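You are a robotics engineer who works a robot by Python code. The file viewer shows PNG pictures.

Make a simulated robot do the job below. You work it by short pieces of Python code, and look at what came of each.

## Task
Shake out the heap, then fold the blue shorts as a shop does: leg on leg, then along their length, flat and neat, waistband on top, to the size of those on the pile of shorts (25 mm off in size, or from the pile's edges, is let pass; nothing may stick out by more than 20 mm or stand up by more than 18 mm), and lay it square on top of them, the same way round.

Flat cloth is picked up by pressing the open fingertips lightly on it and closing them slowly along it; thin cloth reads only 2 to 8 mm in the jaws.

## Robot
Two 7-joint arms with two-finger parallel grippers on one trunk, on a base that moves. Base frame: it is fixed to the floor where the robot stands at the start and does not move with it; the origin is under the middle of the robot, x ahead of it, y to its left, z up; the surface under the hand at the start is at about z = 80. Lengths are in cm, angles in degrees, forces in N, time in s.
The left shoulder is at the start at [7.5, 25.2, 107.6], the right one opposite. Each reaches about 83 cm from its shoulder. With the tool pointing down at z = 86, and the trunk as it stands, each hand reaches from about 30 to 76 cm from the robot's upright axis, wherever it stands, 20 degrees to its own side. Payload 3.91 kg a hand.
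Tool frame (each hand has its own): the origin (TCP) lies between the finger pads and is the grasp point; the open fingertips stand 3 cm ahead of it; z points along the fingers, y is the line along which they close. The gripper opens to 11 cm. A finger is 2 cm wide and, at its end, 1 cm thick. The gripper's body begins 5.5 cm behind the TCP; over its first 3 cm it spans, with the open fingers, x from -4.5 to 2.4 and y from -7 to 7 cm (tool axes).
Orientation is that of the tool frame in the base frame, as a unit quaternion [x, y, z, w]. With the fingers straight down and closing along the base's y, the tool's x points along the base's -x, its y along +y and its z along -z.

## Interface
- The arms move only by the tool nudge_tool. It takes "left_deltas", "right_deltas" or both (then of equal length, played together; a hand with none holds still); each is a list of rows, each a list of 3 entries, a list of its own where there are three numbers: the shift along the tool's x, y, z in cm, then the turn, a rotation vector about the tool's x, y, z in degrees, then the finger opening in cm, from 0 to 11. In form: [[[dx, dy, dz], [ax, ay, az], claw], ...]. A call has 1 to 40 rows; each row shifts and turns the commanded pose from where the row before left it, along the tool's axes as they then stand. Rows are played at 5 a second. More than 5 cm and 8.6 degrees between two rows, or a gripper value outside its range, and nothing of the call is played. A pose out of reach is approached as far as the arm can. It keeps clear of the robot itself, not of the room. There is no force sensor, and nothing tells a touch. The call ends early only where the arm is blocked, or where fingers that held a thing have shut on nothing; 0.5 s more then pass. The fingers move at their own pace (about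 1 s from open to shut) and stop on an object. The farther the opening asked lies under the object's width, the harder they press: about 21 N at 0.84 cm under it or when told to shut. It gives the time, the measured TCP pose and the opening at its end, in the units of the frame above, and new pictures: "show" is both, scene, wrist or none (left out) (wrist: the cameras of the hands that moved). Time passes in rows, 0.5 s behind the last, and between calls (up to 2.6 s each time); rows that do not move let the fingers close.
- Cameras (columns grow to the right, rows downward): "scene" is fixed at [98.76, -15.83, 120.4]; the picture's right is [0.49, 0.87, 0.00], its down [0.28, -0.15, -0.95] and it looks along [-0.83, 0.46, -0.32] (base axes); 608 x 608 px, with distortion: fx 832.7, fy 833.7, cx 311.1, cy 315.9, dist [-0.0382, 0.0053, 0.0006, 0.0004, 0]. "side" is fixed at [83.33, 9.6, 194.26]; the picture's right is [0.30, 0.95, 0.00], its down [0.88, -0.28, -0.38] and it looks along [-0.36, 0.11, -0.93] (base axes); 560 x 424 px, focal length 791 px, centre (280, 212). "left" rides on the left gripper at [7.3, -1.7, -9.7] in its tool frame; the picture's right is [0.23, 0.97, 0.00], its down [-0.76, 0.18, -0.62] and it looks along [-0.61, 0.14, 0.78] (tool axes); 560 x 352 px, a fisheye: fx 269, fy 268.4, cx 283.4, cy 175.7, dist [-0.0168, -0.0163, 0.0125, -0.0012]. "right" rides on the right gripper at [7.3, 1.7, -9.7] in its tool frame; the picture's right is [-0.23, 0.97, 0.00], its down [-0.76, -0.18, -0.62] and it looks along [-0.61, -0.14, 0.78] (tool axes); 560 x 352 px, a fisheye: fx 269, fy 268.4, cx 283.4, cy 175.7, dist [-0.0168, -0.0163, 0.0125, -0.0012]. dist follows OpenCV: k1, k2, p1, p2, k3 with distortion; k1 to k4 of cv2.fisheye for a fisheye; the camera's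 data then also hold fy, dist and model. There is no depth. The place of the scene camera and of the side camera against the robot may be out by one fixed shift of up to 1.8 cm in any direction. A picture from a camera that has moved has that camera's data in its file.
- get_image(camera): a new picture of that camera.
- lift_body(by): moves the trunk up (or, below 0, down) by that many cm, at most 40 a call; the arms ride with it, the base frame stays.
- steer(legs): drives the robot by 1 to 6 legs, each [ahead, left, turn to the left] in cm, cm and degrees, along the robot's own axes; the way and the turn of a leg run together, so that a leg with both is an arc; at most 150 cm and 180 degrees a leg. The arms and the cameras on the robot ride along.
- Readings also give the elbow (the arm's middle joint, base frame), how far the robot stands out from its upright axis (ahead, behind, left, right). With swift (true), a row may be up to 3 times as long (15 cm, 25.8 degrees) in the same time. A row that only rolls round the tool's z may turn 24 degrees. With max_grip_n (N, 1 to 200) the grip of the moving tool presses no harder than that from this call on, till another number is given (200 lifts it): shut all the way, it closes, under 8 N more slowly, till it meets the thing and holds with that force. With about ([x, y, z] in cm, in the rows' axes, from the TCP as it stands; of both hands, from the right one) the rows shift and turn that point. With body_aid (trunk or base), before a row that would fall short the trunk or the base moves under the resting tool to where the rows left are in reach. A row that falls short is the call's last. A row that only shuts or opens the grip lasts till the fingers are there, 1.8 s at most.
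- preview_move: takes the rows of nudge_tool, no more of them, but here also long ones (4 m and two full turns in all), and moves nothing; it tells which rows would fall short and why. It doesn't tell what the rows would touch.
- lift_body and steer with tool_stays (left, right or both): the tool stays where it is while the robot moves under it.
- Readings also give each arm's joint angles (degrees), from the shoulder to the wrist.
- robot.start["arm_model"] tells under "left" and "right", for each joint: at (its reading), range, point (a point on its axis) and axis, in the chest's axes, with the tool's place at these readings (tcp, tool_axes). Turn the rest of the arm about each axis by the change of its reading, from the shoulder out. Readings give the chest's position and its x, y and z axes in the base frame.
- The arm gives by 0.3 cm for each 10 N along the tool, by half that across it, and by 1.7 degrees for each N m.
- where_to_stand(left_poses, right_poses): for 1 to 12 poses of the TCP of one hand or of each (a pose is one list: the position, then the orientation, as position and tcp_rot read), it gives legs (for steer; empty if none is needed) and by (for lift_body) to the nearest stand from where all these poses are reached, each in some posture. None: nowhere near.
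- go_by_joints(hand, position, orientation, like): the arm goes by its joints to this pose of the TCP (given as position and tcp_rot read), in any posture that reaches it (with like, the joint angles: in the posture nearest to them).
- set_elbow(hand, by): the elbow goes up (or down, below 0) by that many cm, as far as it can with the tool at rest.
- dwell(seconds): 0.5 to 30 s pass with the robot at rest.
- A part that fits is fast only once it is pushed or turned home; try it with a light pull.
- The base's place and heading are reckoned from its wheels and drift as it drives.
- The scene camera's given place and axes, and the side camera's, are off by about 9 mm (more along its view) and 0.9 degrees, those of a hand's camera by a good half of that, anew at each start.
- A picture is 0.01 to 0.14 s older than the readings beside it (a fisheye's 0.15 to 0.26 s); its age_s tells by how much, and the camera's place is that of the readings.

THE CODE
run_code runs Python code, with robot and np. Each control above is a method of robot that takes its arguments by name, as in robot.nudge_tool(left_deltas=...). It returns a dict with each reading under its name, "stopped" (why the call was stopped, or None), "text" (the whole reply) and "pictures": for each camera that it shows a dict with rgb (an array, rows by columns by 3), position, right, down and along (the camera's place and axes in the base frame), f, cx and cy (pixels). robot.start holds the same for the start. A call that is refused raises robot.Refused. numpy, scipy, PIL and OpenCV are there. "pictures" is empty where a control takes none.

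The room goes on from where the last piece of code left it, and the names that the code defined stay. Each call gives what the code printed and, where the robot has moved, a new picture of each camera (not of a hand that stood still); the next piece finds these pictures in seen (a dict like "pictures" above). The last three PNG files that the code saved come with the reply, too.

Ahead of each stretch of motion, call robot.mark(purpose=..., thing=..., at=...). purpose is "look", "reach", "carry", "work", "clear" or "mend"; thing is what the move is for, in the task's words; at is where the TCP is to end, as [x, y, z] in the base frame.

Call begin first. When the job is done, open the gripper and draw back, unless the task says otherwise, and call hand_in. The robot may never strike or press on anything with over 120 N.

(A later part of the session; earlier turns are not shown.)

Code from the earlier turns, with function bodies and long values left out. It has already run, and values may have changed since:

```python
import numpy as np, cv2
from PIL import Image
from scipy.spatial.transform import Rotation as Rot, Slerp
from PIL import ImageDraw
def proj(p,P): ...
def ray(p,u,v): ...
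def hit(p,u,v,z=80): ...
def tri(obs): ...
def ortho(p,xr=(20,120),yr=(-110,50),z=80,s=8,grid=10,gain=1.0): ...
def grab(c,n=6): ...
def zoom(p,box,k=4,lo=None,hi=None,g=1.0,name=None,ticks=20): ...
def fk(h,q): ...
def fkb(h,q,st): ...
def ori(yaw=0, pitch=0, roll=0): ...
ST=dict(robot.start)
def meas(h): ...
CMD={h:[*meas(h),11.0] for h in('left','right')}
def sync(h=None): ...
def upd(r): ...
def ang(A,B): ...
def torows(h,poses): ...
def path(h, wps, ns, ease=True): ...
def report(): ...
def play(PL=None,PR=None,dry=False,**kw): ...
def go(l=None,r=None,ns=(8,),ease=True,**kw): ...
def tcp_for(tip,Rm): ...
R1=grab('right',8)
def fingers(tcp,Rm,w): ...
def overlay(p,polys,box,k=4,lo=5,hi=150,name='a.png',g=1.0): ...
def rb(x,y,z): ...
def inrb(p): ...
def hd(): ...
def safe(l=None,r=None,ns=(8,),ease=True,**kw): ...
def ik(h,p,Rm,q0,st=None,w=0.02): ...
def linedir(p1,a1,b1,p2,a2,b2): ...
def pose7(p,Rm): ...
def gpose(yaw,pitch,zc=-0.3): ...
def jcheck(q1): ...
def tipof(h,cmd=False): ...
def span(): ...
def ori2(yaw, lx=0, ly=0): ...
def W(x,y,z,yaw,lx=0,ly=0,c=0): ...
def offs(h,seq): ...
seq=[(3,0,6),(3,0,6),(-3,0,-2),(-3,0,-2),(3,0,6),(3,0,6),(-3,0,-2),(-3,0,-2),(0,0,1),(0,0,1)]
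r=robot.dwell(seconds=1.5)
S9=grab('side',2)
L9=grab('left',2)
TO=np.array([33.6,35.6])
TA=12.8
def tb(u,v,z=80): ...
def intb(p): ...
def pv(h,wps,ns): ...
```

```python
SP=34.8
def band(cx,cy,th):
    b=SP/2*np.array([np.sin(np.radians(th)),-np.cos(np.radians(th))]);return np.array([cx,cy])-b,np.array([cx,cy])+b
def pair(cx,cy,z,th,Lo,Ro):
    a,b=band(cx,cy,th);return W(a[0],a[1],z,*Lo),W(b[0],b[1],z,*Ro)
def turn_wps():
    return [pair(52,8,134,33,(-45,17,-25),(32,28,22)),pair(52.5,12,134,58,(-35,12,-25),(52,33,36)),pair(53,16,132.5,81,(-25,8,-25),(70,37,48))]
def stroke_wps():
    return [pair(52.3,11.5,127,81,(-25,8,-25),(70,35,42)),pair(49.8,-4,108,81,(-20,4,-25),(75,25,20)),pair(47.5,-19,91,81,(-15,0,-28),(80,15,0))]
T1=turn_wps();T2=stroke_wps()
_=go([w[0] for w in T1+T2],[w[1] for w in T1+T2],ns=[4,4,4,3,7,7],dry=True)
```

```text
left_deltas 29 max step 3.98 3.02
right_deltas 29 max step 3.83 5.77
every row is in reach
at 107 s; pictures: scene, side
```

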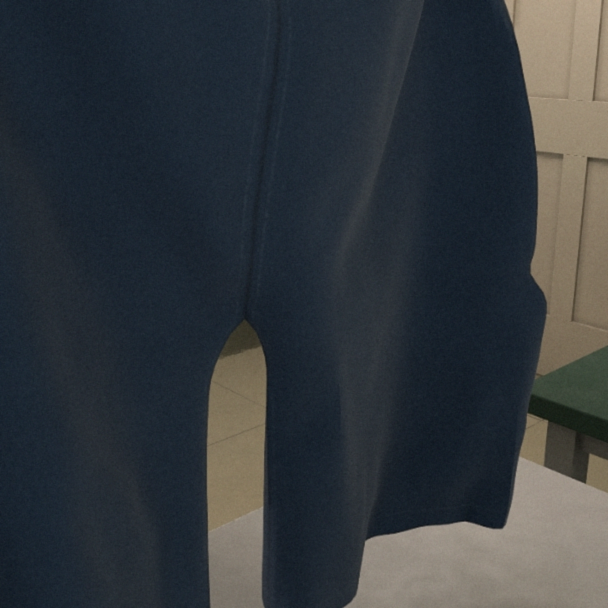

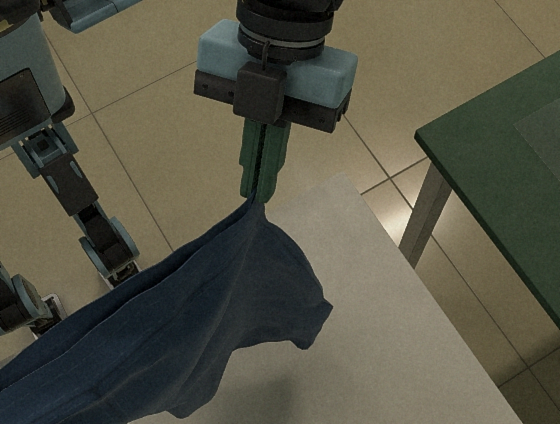

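```python
SP=34.2
T1=turn_wps()
PLp=path('left',[w[0] for w in T1],[4,4,5]);PRp=path('right',[w[1] for w in T1],[4,4,5])
print([round(float(np.linalg.norm(a[0]+3*a[1][:,2]-b[0]-3*b[1][:,2])),1) for a,b in zip(PLp,PRp)])
robot.mark(purpose='carry',thing='blue shorts, to lay them flat along the table',at=tb(11,-7,134).round(1).tolist())
res=safe([w[0] for w in T1],[w[1] for w in T1],ns=[4,4,5])
if res:
    r=robot.steer(legs=[[5.5,21,0]]);upd(r);sync();report();print(intb(ST['robot x, y, heading']),intb(tipof('left')),intb(tipof('right')),span())
    print([l for l in r['text'].split('\n') if ':' not in l or 'bump' in l or 'stop' in l])
```

```text
[34.0, 33.9, 34.1, 34.2, 34.2, 34.3, 34.4, 34.2, 33.8, 33.6, 33.7, 34.0, 34.2]
left_deltas 13 max step 1.78 3.02
right_deltas 13 max step 2.73 5.77
every row is in reach
left_deltas 13 max step 1.78 3.02
right_deltas 13 max step 2.73 5.77
left [ 45.16   9.75 135.22] err [-0.18 -0.07  0.03] ang 0.4 grip 0.29 q [150.1, 55.1, -83.3, 108.3, 132.8, -92.6, 40.9] elb [22.2, 35.41, 135.8]
right [ 79.03   9.87 134.03] err [-0.03  0.06  0.06] ang 0.4 grip 0.69 q [125.1, -6.8, -72.3, 33.6, 97.7, -53.2, -29.6] elb [54.7, -27.6, 131.6]
t 110.0 base [15.97, -18.63, 14.9] chest [18.24, -18.19, 121.7] stopped None
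left [ 45.2   31.97 135.23] err [0. 0. 0.] ang 0.0 grip 0.29 q [150.0, 55.2, -83.3, 108.1, 133.0, -92.6, 40.8] elb [22.29, 57.4, 135.69]
right [ 79.06  31.97 134.  ] err [0. 0. 0.] ang 0.0 grip 0.69 q [125.1, -6.7, -72.3, 33.7, 97.7, -53.2, -29.4] elb [54.8, -5.7, 131.62]
t 112.4 base [16.01, 3.38, 14.6] chest [18.27, 3.91, 121.7] stopped None
[-24.29116974 -27.52227412  14.6       ] [ 10.95698476  -7.37345337 132.54652474] [ 45.04449472 -11.49170219 132.51631572] 34.34
[]
at 113 s; pictures: scene, right, left, side
```

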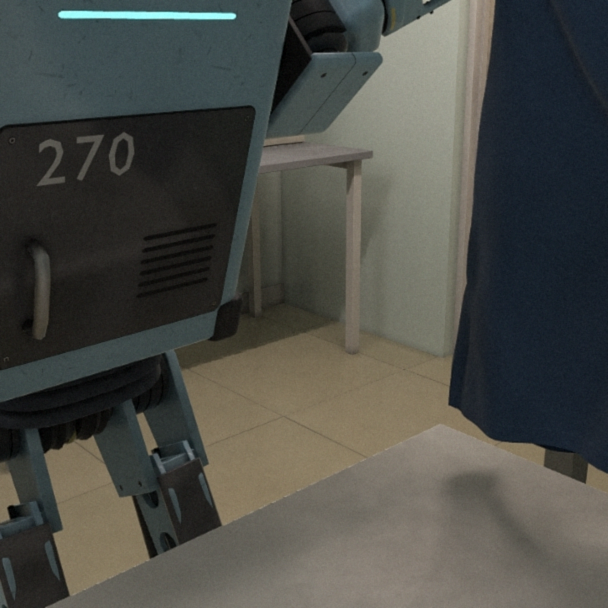

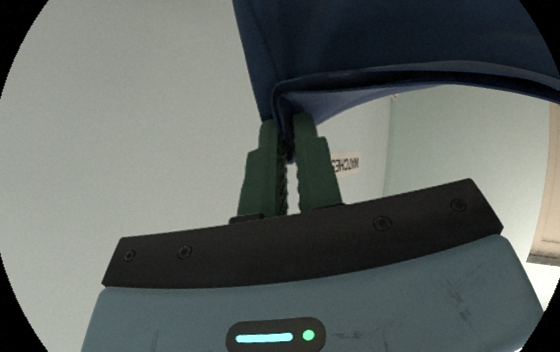

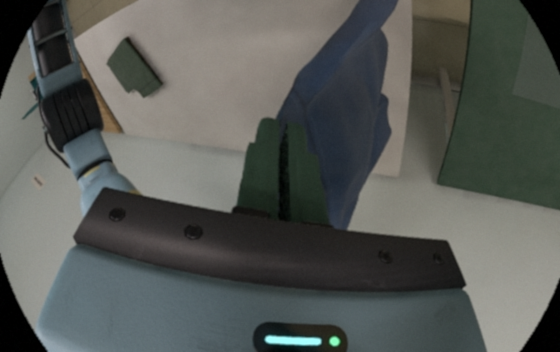

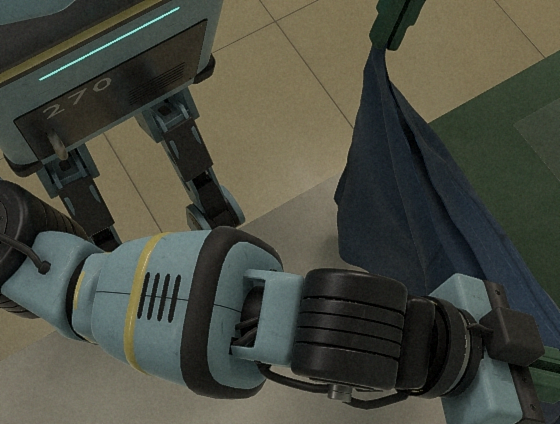

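```python
SP=34.6
T2=[pair(52.5,12.5,126.5,81,(-25,8,-25),(70,35,42)),pair(50,-4,108,81,(-20,4,-25),(75,25,20)),pair(47.7,-19,91,81,(-15,0,-28),(80,15,0))]
robot.mark(purpose='carry',thing='blue shorts, laying them flat on the table',at=T2[-1][0][0].round(1).tolist())
res=safe([w[0] for w in T2],[w[1] for w in T2],ns=[3,8,8]);print(span(),intb(tipof('left')),intb(tipof('right')))
def orthoT(p,ur=(-5,72),vr=(-85,5),z=80.3,s=10,grid=5,gain=1.6,name=None,marks=None):
    us=ur[1]-np.arange(int((ur[1]-ur[0])*s))/s; vs=vr[1]-np.arange(int((vr[1]-vr[0])*s))/s
    U,V=np.meshgrid(us,vs,indexing='ij');c,s_=np.cos(np.radians(TA)),np.sin(np.radians(TA))
    P=np.stack([TO[0]+c*U-s_*V,TO[1]+s_*U+c*V,np.full_like(U,z)],-1)
    uv=proj(p,P).astype(np.float32)
    im=cv2.remap(p.get('f32',p['rgb']).astype(np.float32),uv[...,0],uv[...,1],cv2.INTER_CUBIC).clip(0,255)
    I=Image.fromarray((255*(im/255.)**(1/gain)).astype(np.uint8));D=ImageDraw.Draw(I,'RGBA')
    if grid:
        for x in range(int(np.ceil(ur[0]/grid)*grid),int(ur[1])+1,grid):
            r=(ur[1]-x)*s;D.line([0,r,I.width,r],fill=(255,255,0,50));D.text((2,r+1),f'u{x}',fill=(255,255,0,255))
        for y in range(int(np.ceil(vr[0]/grid)*grid),int(vr[1])+1,grid):
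            cc=(vr[1]-y)*s;D.line([cc,0,cc,I.height],fill=(255,255,0,50));D.text((cc+2,2),f'v{y}',fill=(255,255,0,255))
    for m in (marks or []):
        pts=[((vr[1]-b)*s,(ur[1]-a)*s) for a,b in m]
        if len(pts)==1:D.ellipse([pts[0][0]-3,pts[0][1]-3,pts[0][0]+3,pts[0][1]+3],outline='red')
        else:D.line(pts,fill=(255,0,0,255))
    if name:I.save(name)
    return I
Sx=grab('side',3);orthoT(Sx,name='a.png')
```

```text
left_deltas 19 max step 3.5 0.96
right_deltas 19 max step 3.36 3.15
every row is in reach
left_deltas 19 max step 3.5 0.96
right_deltas 19 max step 3.36 3.15
left [49.48 -3.42 93.56] err [ 0.09 -0.11 -0.09] ang 0.3 grip 0.29 q [112.1, -1.4, -112.6, 108.5, 73.4, -41.4, 102.2] elb [46.68, 33.59, 122.4]
right [83.43 -1.54 93.81] err [ 0.   -0.05 -0.09] ang 0.3 grip 0.34 q [104.2, 29.7, -100.2, 70.5, 80.5, -66.7, -35.6] elb [59.41, -25.9, 118.7]
t 117.8 base [16.47, 3.15, 14.6] chest [18.28, 3.71, 121.73] stopped None
34.51 [  6.87766202 -42.97001742  90.90775154] [ 41.12527733 -47.23135705  90.90847171]
at 118 s; pictures: scene, right, left, side, a.png
```

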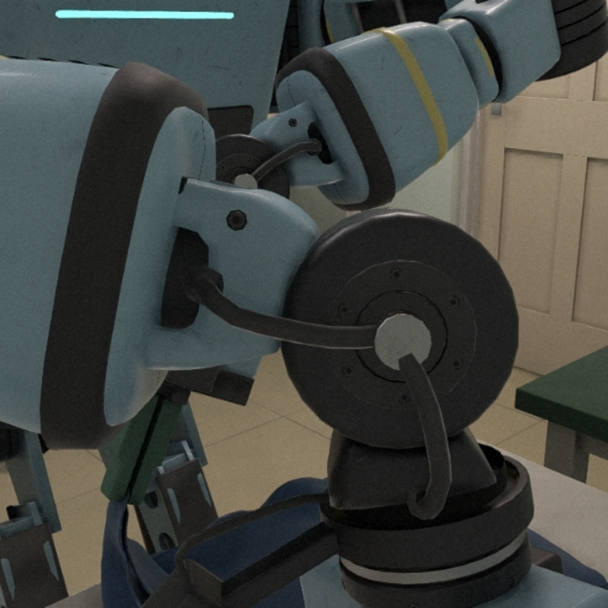

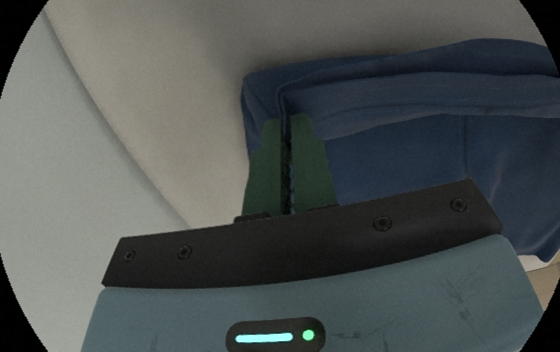

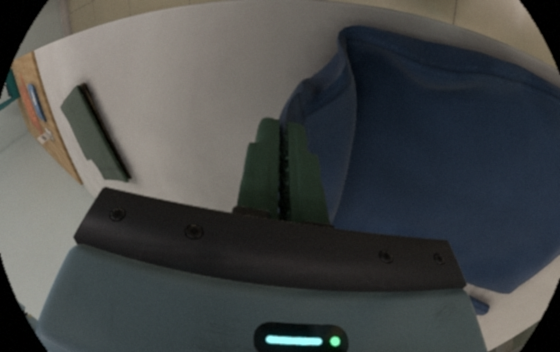

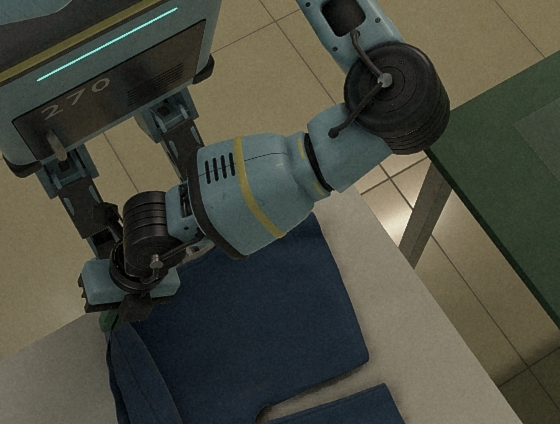

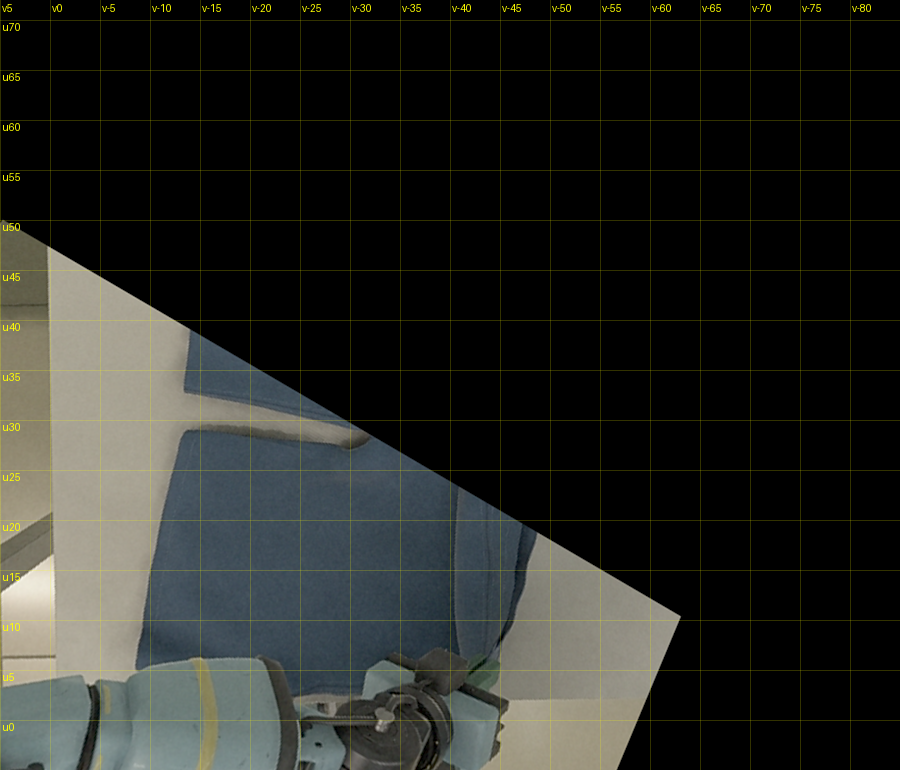

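```python
robot.mark(purpose='carry',thing='blue shorts, drawing them flat on the table',at=tb(6,-57,93).round(1).tolist())
r=robot.steer(legs=[[-1,-13,0]]);upd(r);sync();report();print(intb(ST['robot x, y, heading']),intb(tipof('left')),intb(tipof('right')),span())
Sx=grab('side',3);Lx=grab('left',3);Rx=grab('right',3)
Wd=Image.new('RGB',(1440,1232))
for i,p in enumerate((Sx,Lx,Rx)):Wd.paste(orthoT(p,s=8),(720*(i%2),616*(i//2)))
Wd.save('a.png')
```

```text
left [ 51.88 -16.31  93.51] err [0. 0. 0.] ang 0.0 grip 0.29 q [112.1, -1.4, -112.6, 108.4, 73.4, -41.5, 102.2] elb [49.0, 20.8, 122.4]
right [ 85.8 -14.4  93.7] err [0. 0. 0.] ang 0.0 grip 0.34 q [104.2, 29.8, -100.1, 70.6, 80.6, -66.7, -35.6] elb [61.69, -38.69, 118.72]
t 119.5 base [18.99, -9.52, 14.9] chest [20.67, -9.28, 121.74] stopped None
[-24.24320028 -40.76191532  14.9       ] [  6.36504121 -56.06635643  90.85512815] [ 40.58595012 -60.28308272  90.79827946] 34.48
at 120 s; pictures: scene, right, left, side, a.png
```

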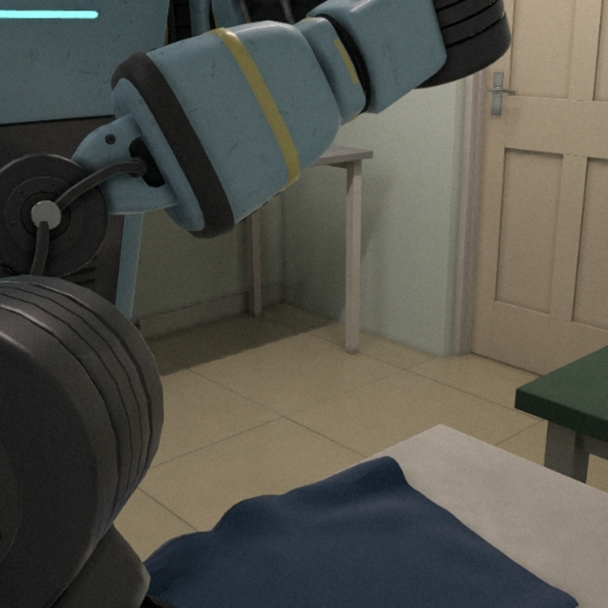

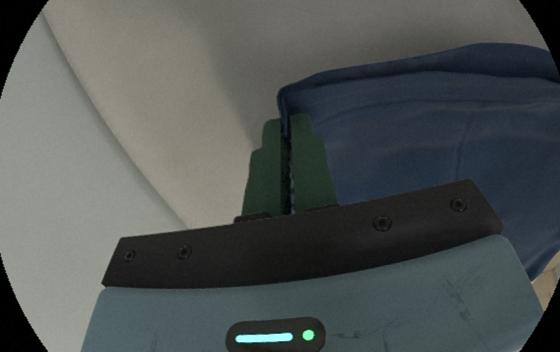

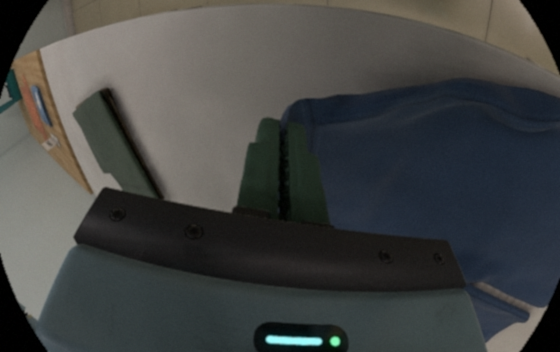

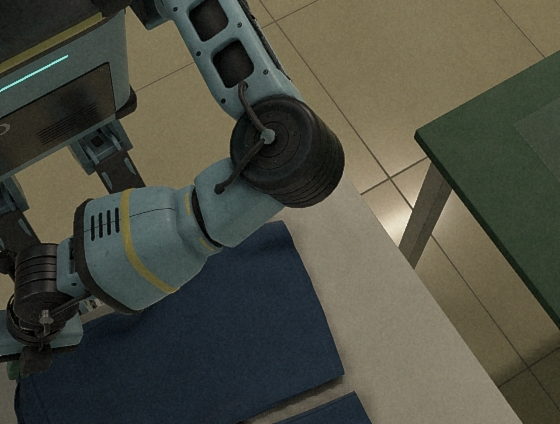

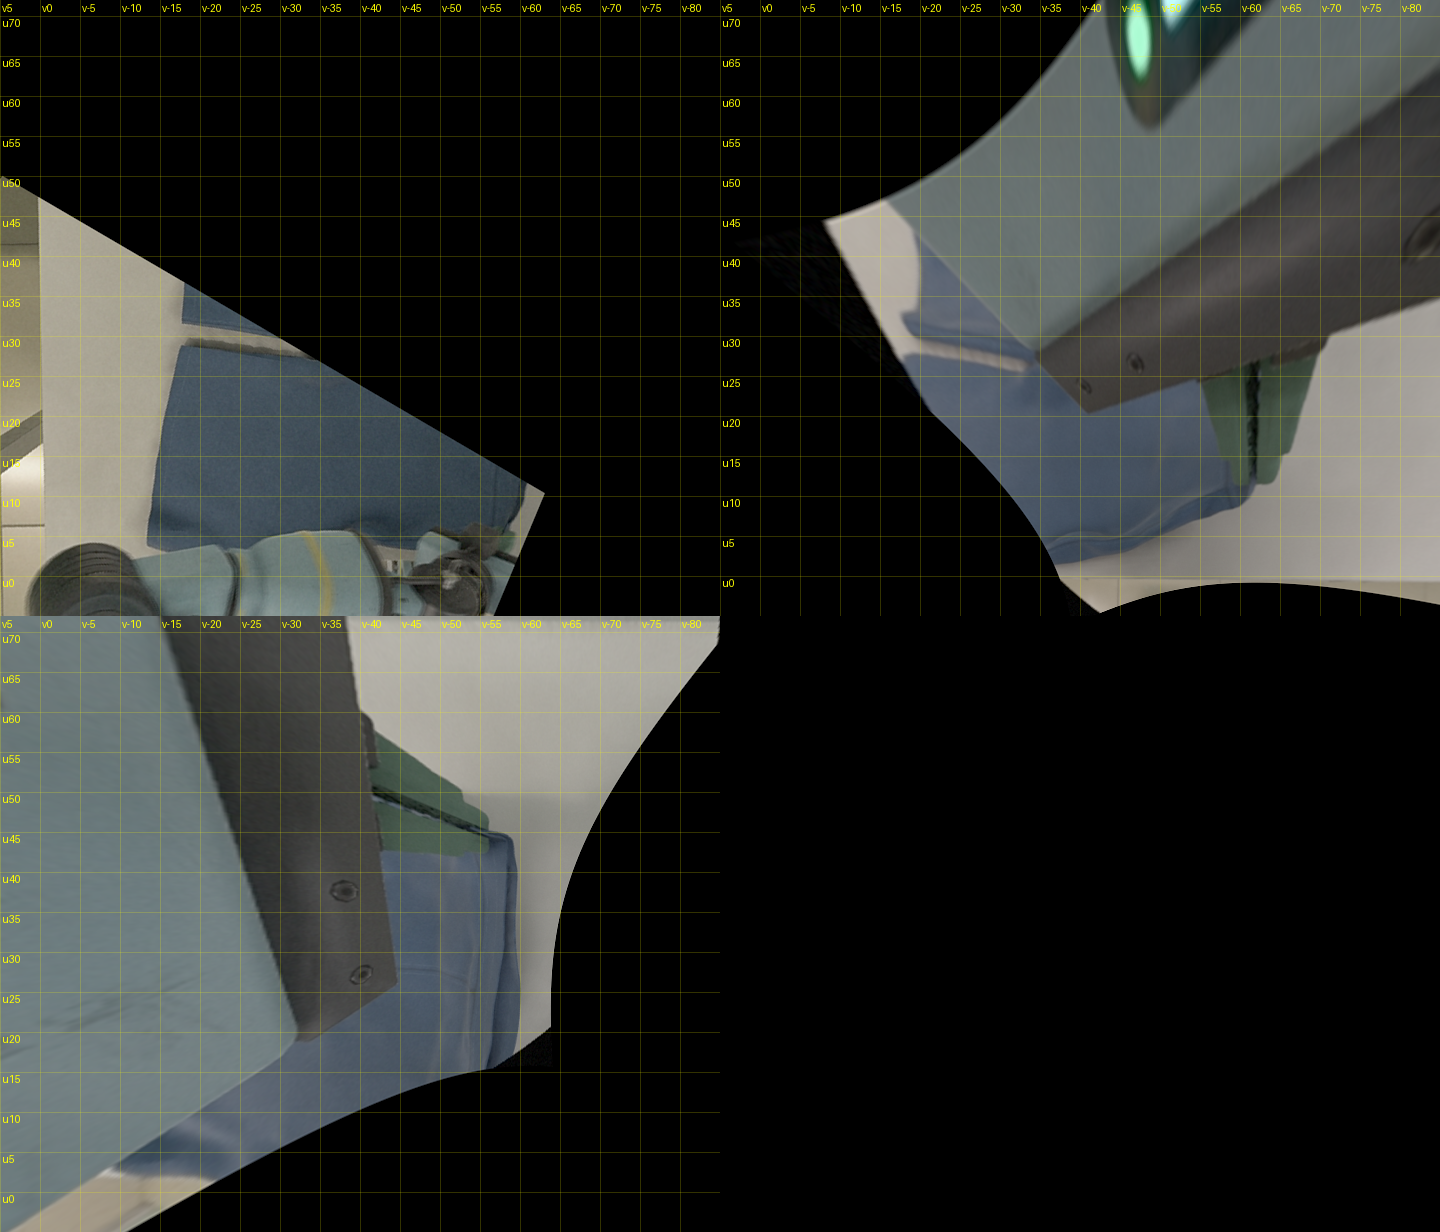

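```python
SP=35.2
a,b=band(47.0,-23.2,81)
wl=[W(a[0]+.2,a[1]+1.2,85.5,-15,0,-28),W(a[0],a[1],82.0,-15,0,-28)]
wr=[W(b[0]+.1,b[1]+1.2,85.5,80,12,0),W(b[0],b[1],81.6,80,8,0)]
robot.mark(purpose='carry',thing='waistband of the blue shorts, down on the table',at=wl[-1][0].round(1).tolist())
res=safe(wl,wr,ns=[3,3])
if res:
    robot.mark(purpose='clear',thing='blue shorts',at=rb(a[0]+1,a[1]+2,94).round(1).tolist())
    res=safe([W(a[0]-.2,a[1]-.2,82.4,-15,0,-28,3),W(a[0]+1,a[1]+3,91,-12,0,-22,4)],[W(b[0]+.5,b[1]-.2,82,80,8,0,3),W(b[0]-1,b[1]-1,91,65,5,0,4)],ns=[2,3])
```

```text
left_deltas 6 max step 2.36 0.18
right_deltas 6 max step 2.32 1.33
every row is in reach
left_deltas 6 max step 2.36 0.18
right_deltas 6 max step 2.32 1.33
left [ 52.42 -20.13  84.71] err [-0.09  0.17  0.06] ang 0.1 grip 0.29 q [100.7, -10.1, -118.7, 94.2, 66.2, -37.5, 102.5] elb [48.9, 15.78, 115.71]
right [ 87.38 -18.12  84.67] err [-0.1   0.03  0.1 ] ang 0.5 grip 0.34 q [94.6, 25.1, -99.1, 51.6, 85.1, -63.7, -50.5] elb [61.29, -36.19, 113.51]
t 122.3 base [18.99, -9.51, 14.9] chest [20.58, -9.06, 121.74] stopped None
left_deltas 5 max step 4.19 2.24
right_deltas 5 max step 4.12 5.1
every row is in reach
left_deltas 5 max step 4.19 2.24
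right_deltas 5 max step 4.12 5.1
left [ 52.7  -17.26  93.82] err [-0.07  0.15  0.04] ang 0.3 grip 4.05 q [112.7, -5.8, -110.8, 102.6, 81.7, -47.3, 100.2] elb [49.2, 18.3, 122.89]
right [ 86.86 -19.17  94.06] err [-0.06  0.16  0.07] ang 0.2 grip 4.0 q [103.6, 30.1, -97.9, 59.9, 89.4, -75.1, -34.5] elb [61.72, -38.81, 118.52]
t 124.4 base [18.99, -9.51, 14.9] chest [20.6, -9.06, 121.73] stopped None
at 124 s; pictures: scene, right, left, side
```

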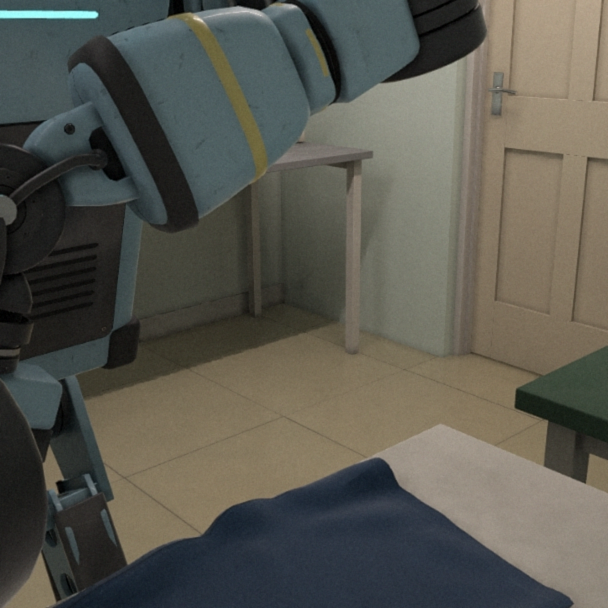

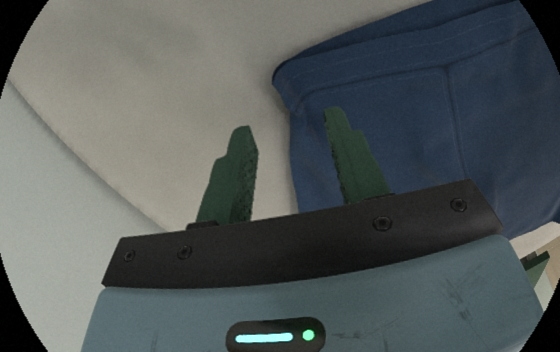

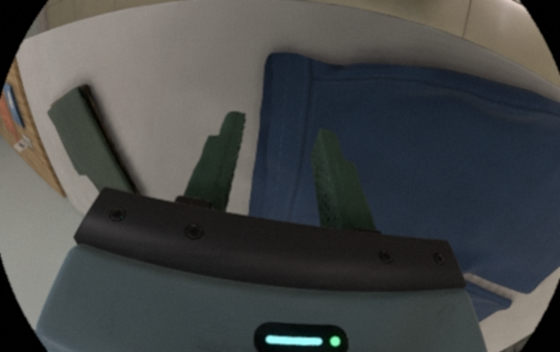

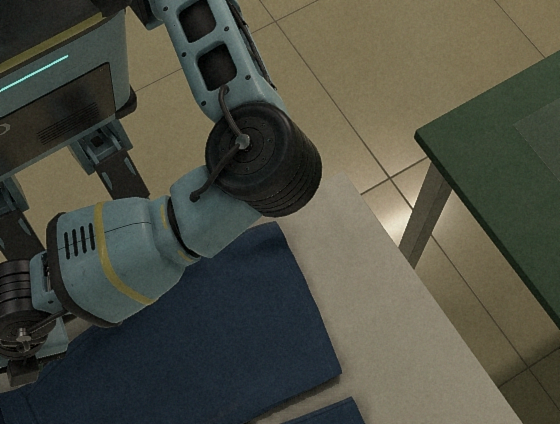

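```python
robot.mark(purpose='reach',thing='near hem corner and near waistband corner of the blue shorts',at=tb(4,-17,84).round(1).tolist())
res=safe([W(37,2,104,-18,0,-15,7),W(38,22,113,-25,3,-5,10)],[W(52,-27,104,45,5,0,7),W(38,-21,113,20,3,3,10)],ns=[6,6])
Sx=grab('side',4);Lx=grab('left',6);Rx=grab('right',6)
orthoT(Lx,s=12,ur=(-5,65),vr=(-75,-5),name='a.png');orthoT(Rx,s=12,ur=(-5,65),vr=(-75,-5),name='b.png');orthoT(Sx,s=12,ur=(-5,45),vr=(-65,5),name='c.png')
```

```text
left_deltas 12 max step 4.66 2.13
right_deltas 12 max step 3.58 4.23
every row is in reach
left_deltas 12 max step 4.66 2.13
right_deltas 12 max step 3.58 4.23
left [ 49.71  21.82 115.9 ] err [-0.13  0.09 -0.08] ang 0.2 grip 10.04 q [140.4, 55.5, -102.3, 123.0, 112.7, -86.8, 41.0] elb [26.9, 45.39, 132.08]
right [ 60.84 -20.05 116.02] err [-0.16  0.17  0.03] ang 0.2 grip 10.0 q [129.1, 52.4, -88.6, 122.4, 109.2, -94.6, 51.5] elb [55.61, -51.21, 129.5]
t 127.4 base [19.0, -9.52, 14.9] chest [20.58, -9.09, 121.79] stopped None
at 127 s; pictures: scene, right, left, side, a.png, b.png, c.png
```

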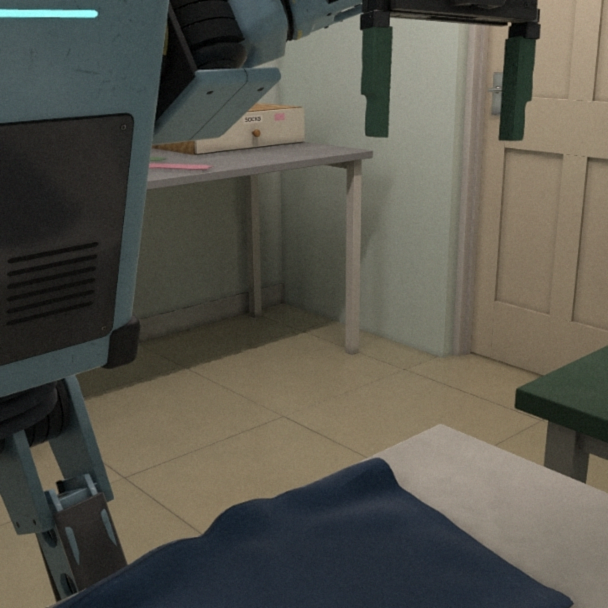

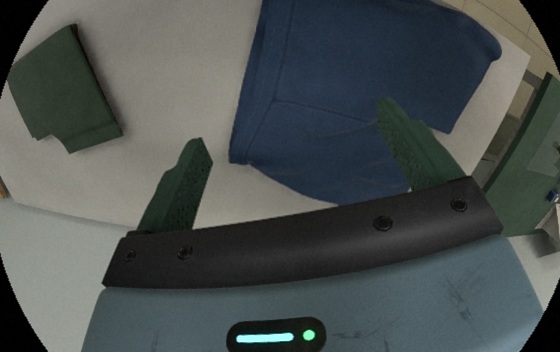

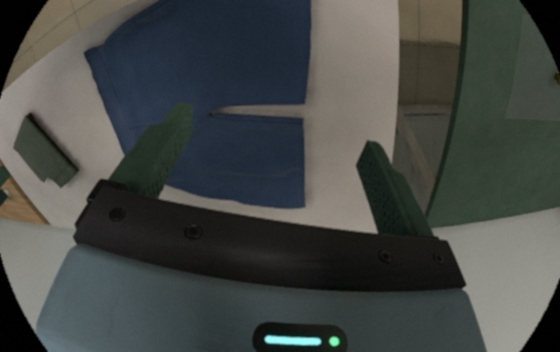

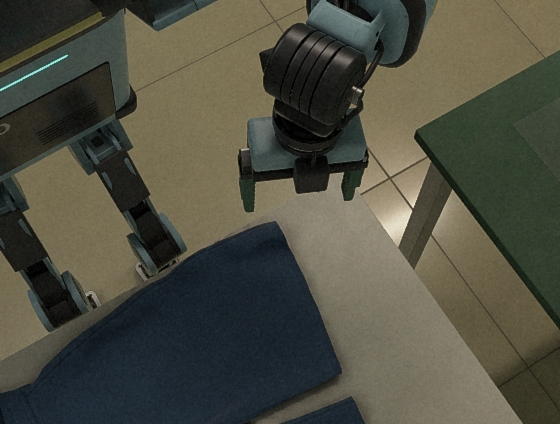

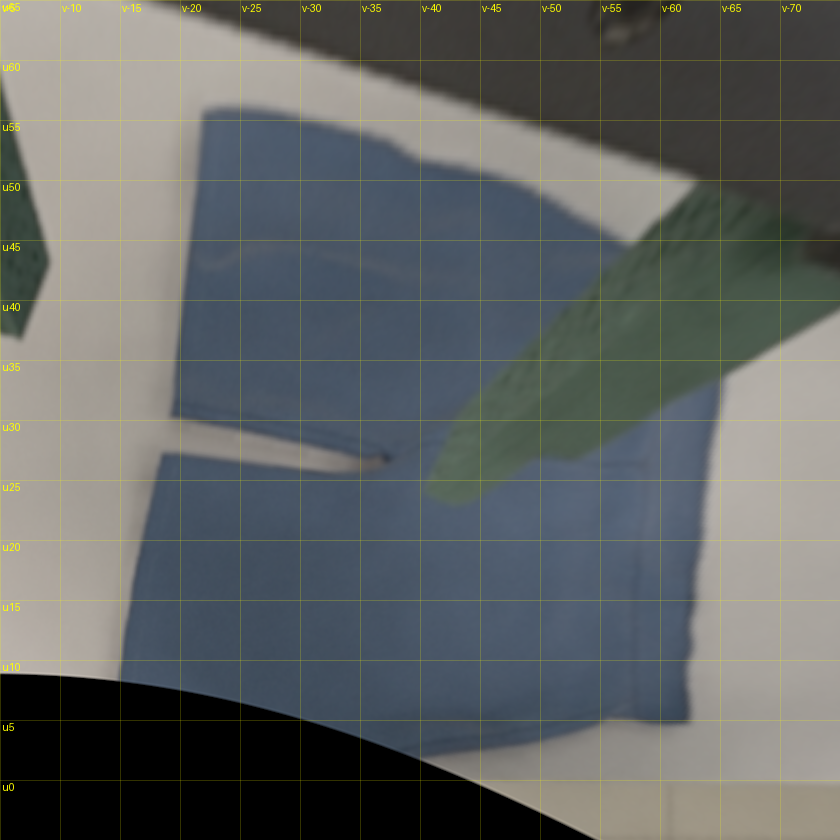

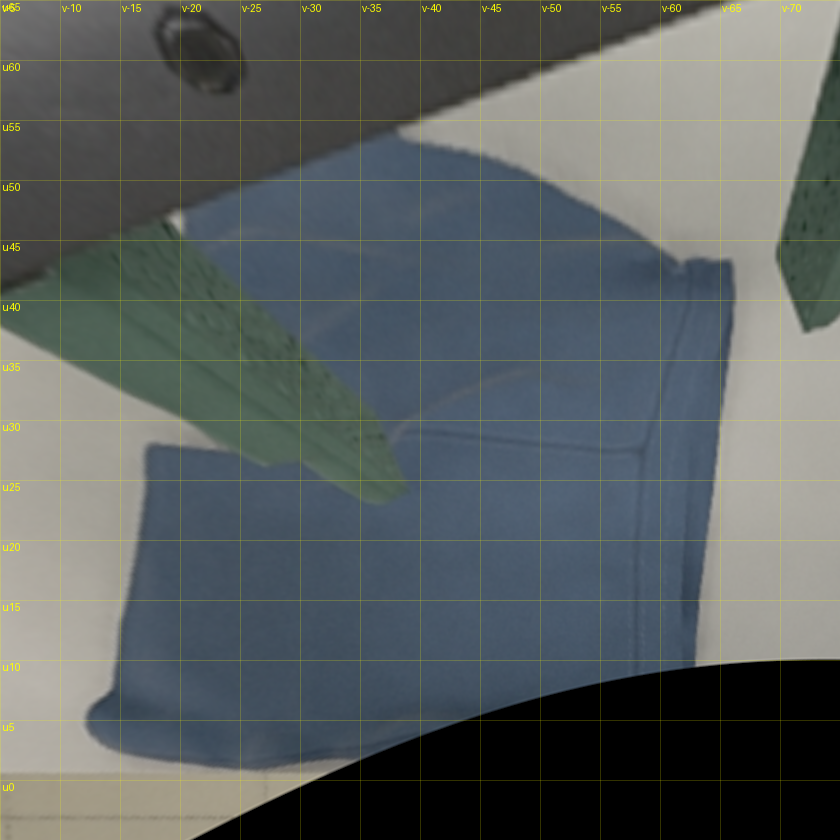

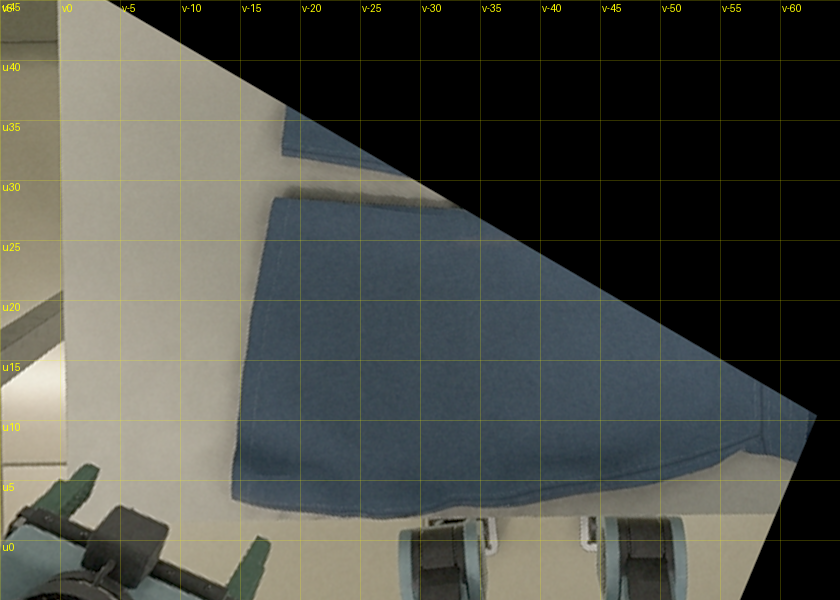

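```python
Cx=grab('scene',6)
zoom(Cx,(40,430,608,608),3,5,110,name='a.png')
zoom(Rx,(210,0,530,220),5,10,130,name='b.png')
zoom(Rx,(0,10,140,170),7,10,130,name='c.png',ticks=10)
```

```text
at 127 s; pictures: a.png, b.png, c.png
```

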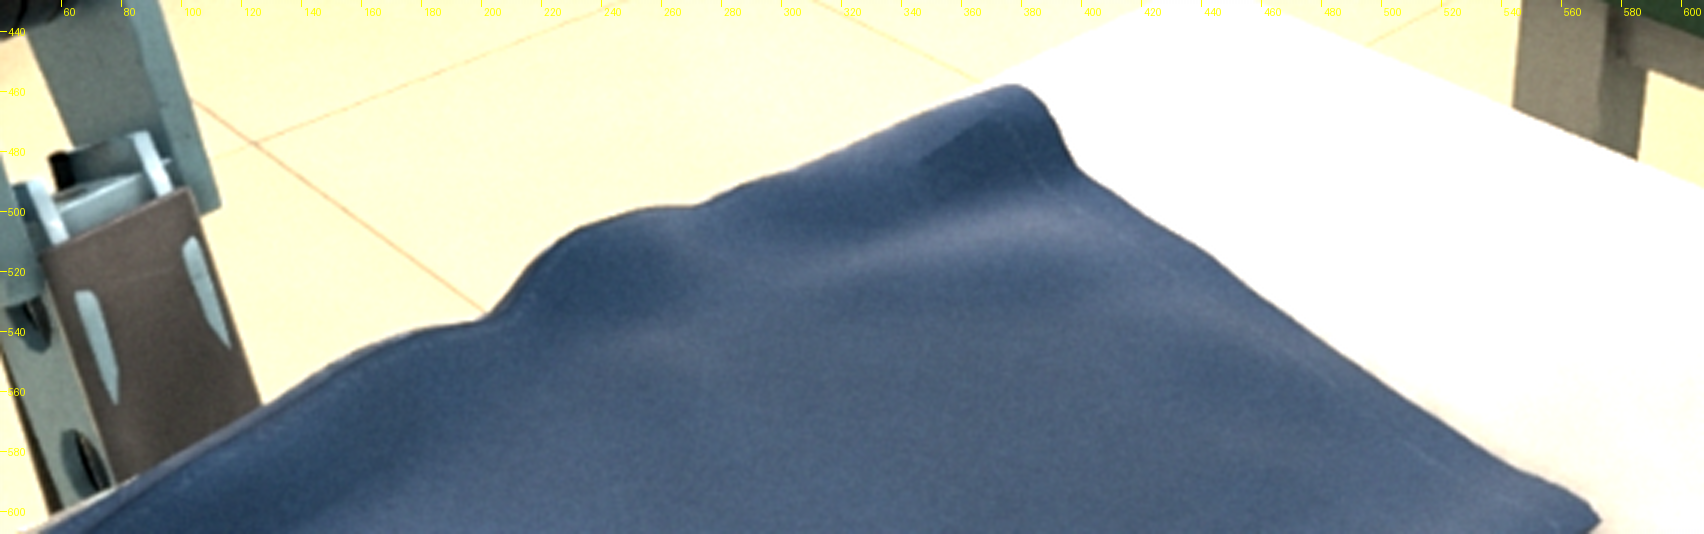

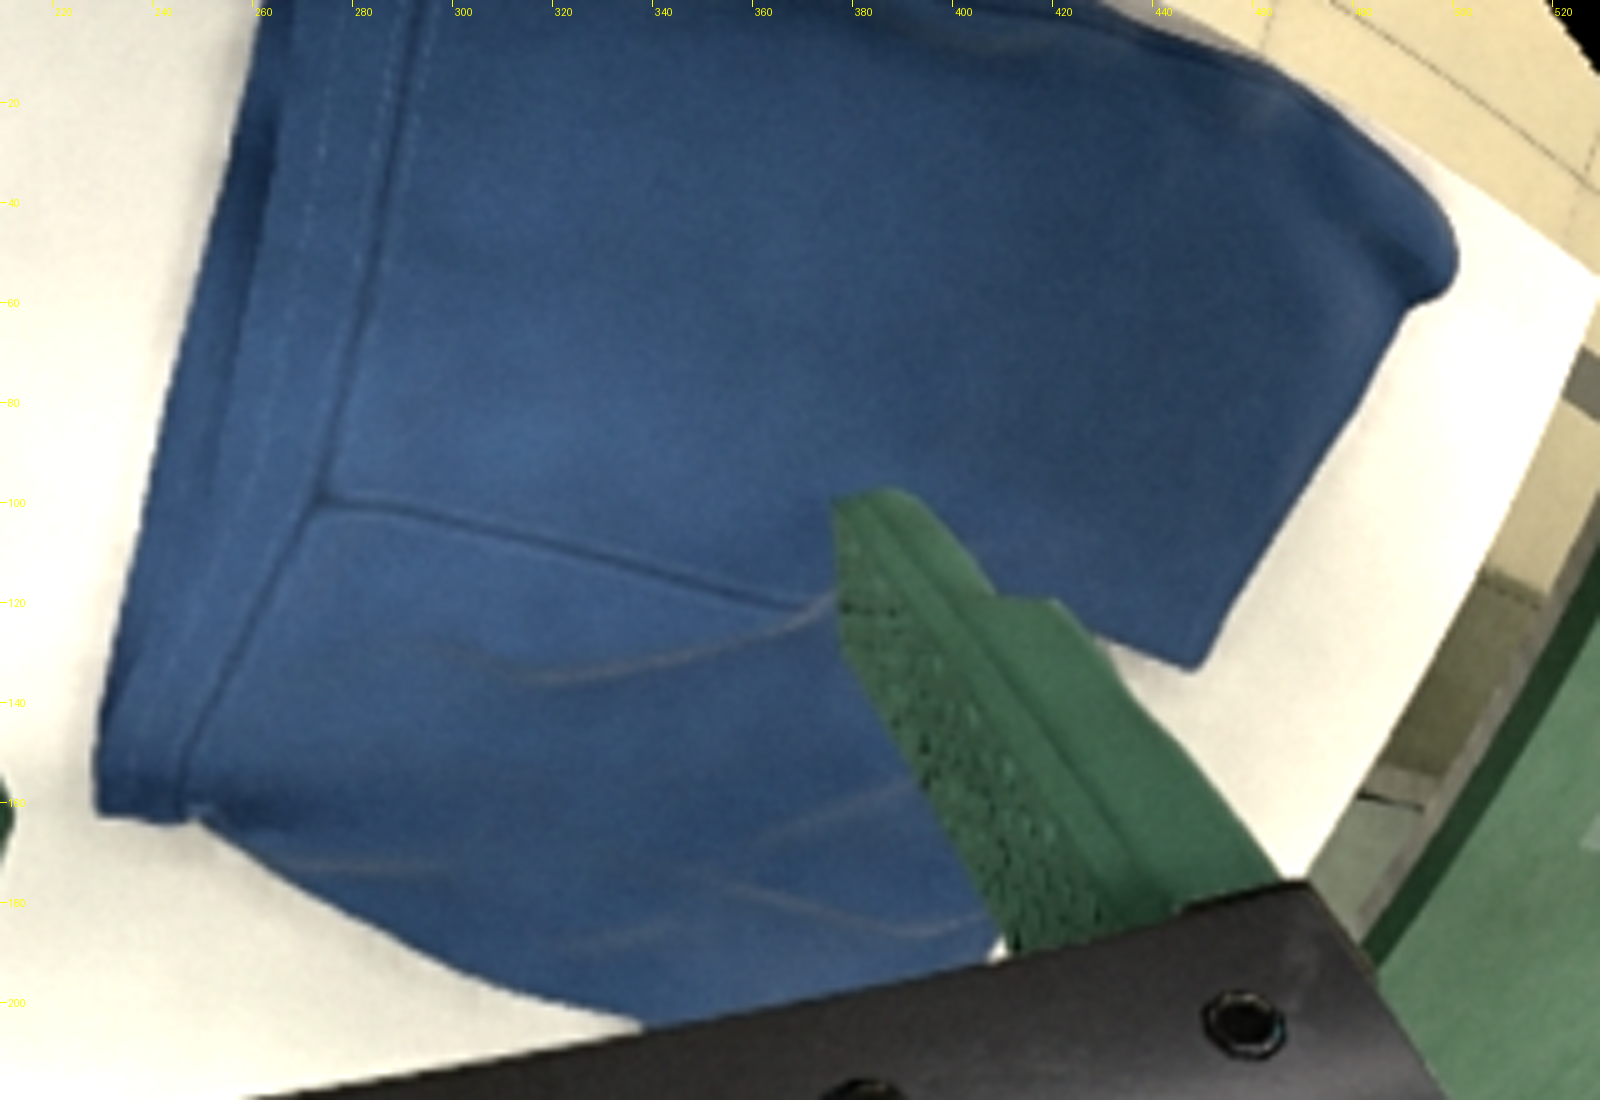

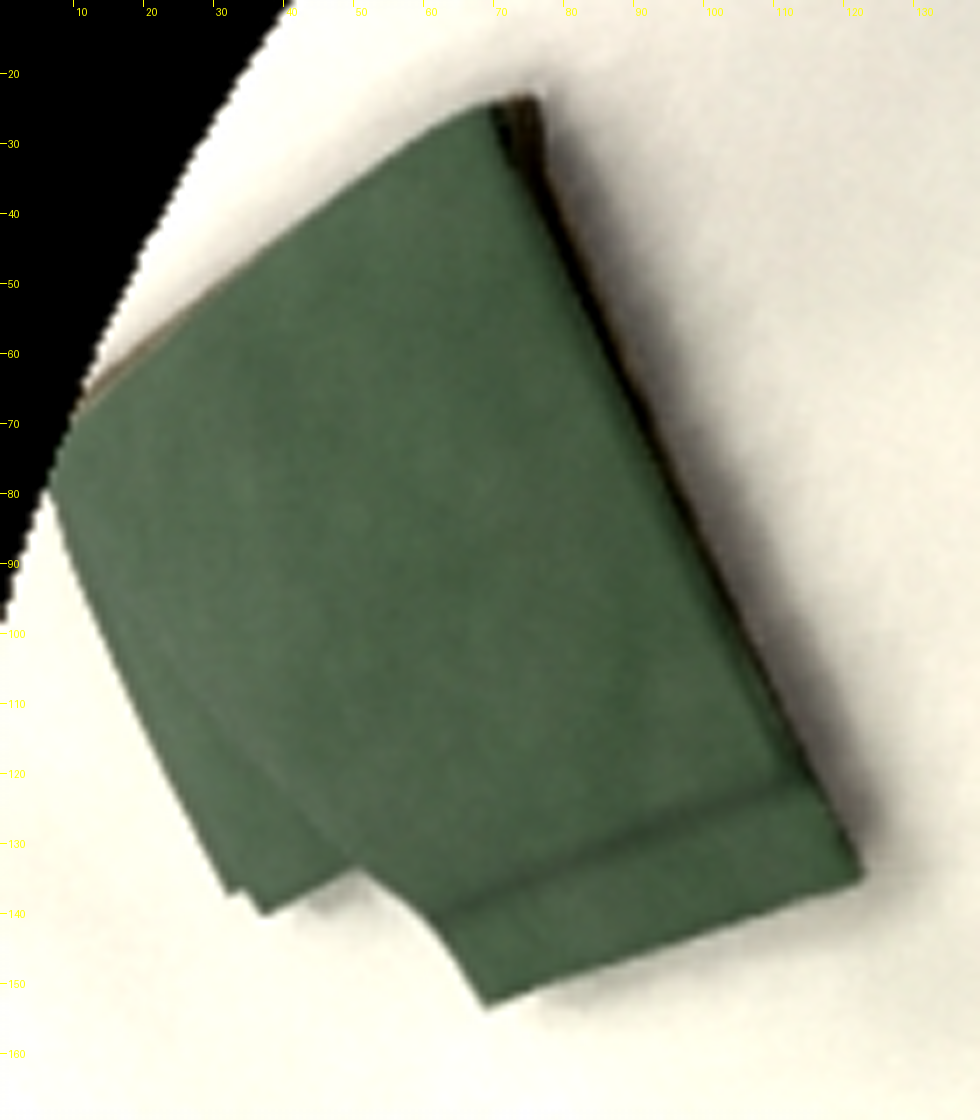

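```python
zoom(Lx,(0,100,100,200),9,10,130,name='b.png',ticks=10)
Wd=Image.new('RGB',(1400,700))
for i,p in enumerate((Rx,Lx)):Wd.paste(orthoT(p,ur=(5,55),vr=(-130,-80),z=83.6,s=14),(700*i,0))
Wd.save('a.png')
for n,uv,uv1 in(('far-left',(122,134.5),(151.5,213)),('waist-right',(69,153.3),(133.5,226.3)),('near-left',(68.5,24.5),(58.5,198.5)),('notch',(50.5,133),(111.5,224.5)),('hem-right',(37.5,140),(108.5,227.5))):
    X,e=tri([(Rx,*uv),(R1,*uv1)]);print(n,intb(X).round(1),e)
```

```text
far-left [ 36.5 -88.7  82.9] [0.27 0.27]
waist-right [  42.4 -106.    83.3] [0.27 0.27]
near-left [ 12.1 -97.7  83.6] [0.05 0.05]
notch [  36.4 -110.3   83.4] [0.02 0.02]
hem-right [  38.9 -117.    83.2] [0.06 0.06]
at 127 s; pictures: b.png, a.png
```

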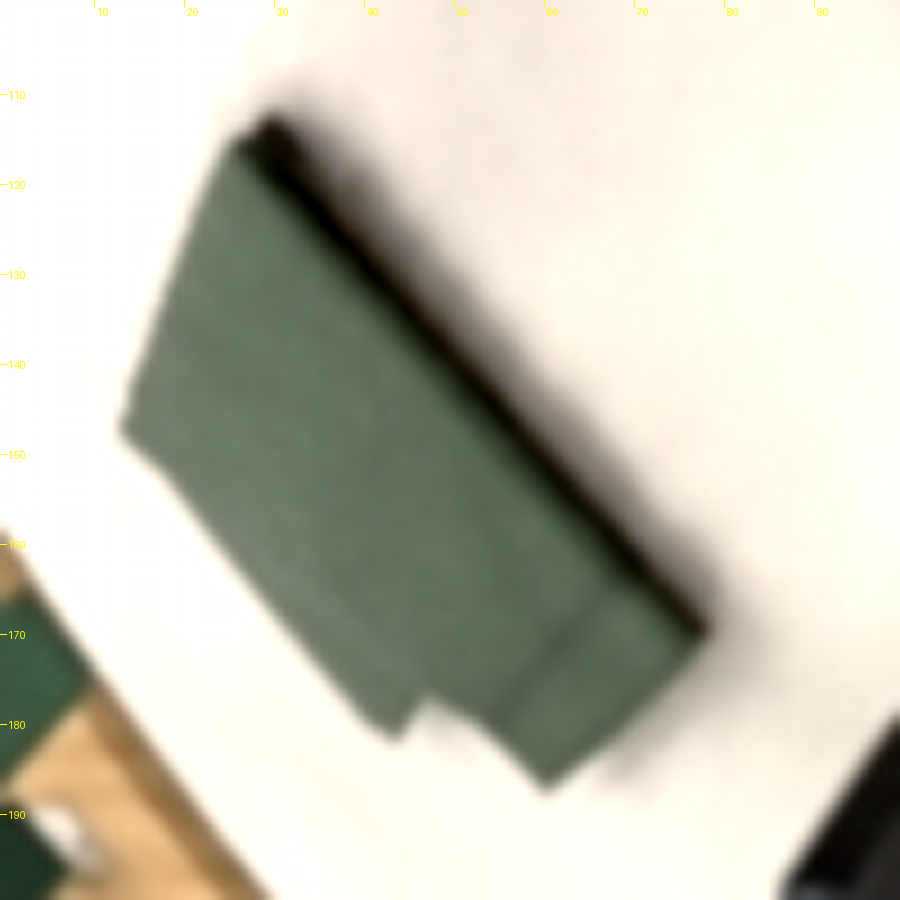

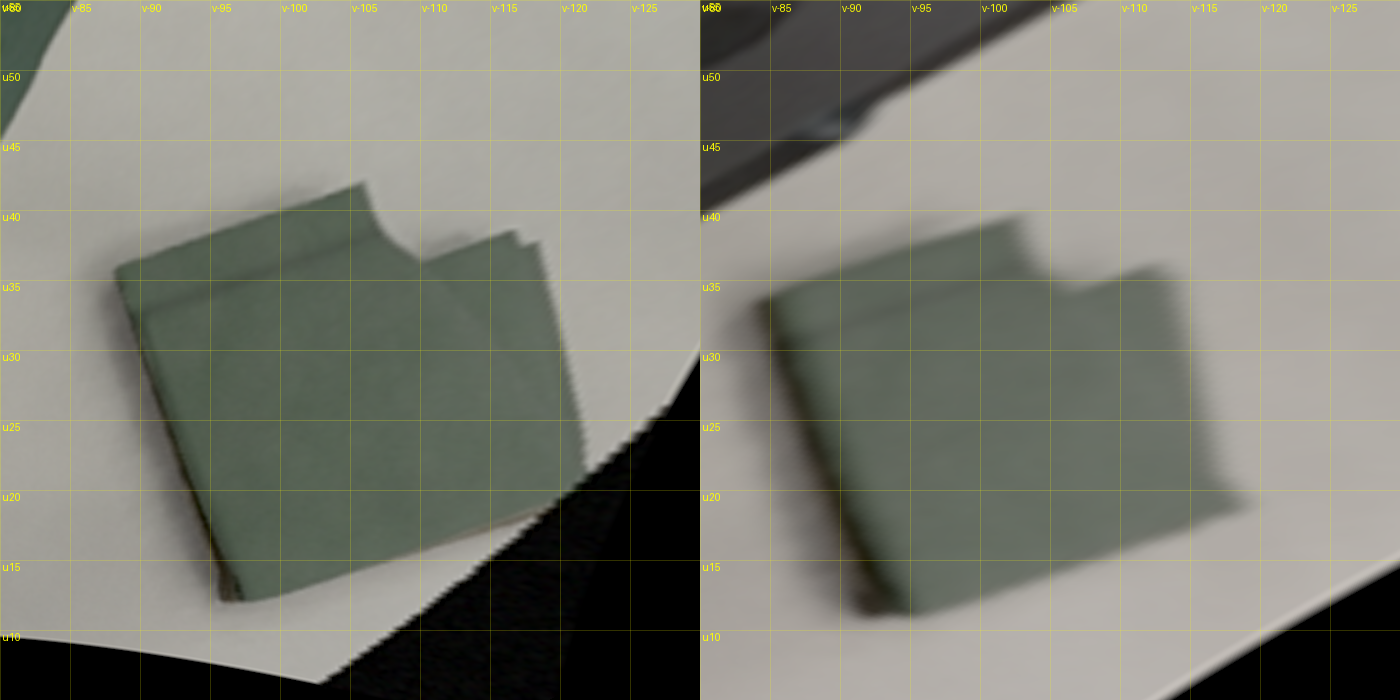

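```python
def WT(u,v,z,yaw,lu=0,lv=0,c=0):
    # fingertip place in the table frame; yaw and leans in the table frame
    H=Rot.from_euler('z',TA,degrees=True).as_matrix()
    Rm=H@Rot.from_rotvec(np.radians([lv,-lu,0])).as_matrix()@ori(yaw);return (tcp_for(tb(u,v,z),Rm),Rm,c)
def arc(p0,p1,h,yaw,l0,l1,n,zend):
    out=[]
    for i in range(1,n+1):
        t=i/n;a=np.pi*(t-0.10*np.sin(2*np.pi*t)/2);f=(1-np.cos(a))/2
        q=np.array(p0)+(np.array(p1)-np.array(p0))*f
        out.append(WT(q[0],q[1],80.3+(zend-80.3)*f+h*np.sin(a),yaw,l0+(l1-l0)*f,0,0))
    return out
preL=WT(3.5,-17,88,-95,0,0,5.5);preR=WT(5.8,-60.2,88,84,0,0,5.5)
PLp=path('left',[preL,WT(3.5,-17,80.2,-95,0,0,5.5)],[10,2])+arc((4.5,-17),(52.3,-24),23,-95,0,33,24,83)
PRp=path('right',[preR,WT(5.8,-60.2,80.2,84,0,0,5.5)],[10,2])+arc((7.8,-60.4),(39,-63.3),14.5,84,0,15,24,83)
_=play(PLp,PRp,dry=True)
```

```text
left_deltas 36 max step 4.41 7.23
right_deltas 36 max step 4.41 6.2
left hand would fall short: row 35, 36 (row 35: the arm is stretched; short by 1.1 cm and 0.0 degrees; the last pose is in reach with the trunk moved by -15.0 cm; with body_aid the robot looks for a place from which the rows are in reach)
at 127 s; pictures: scene, side
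```

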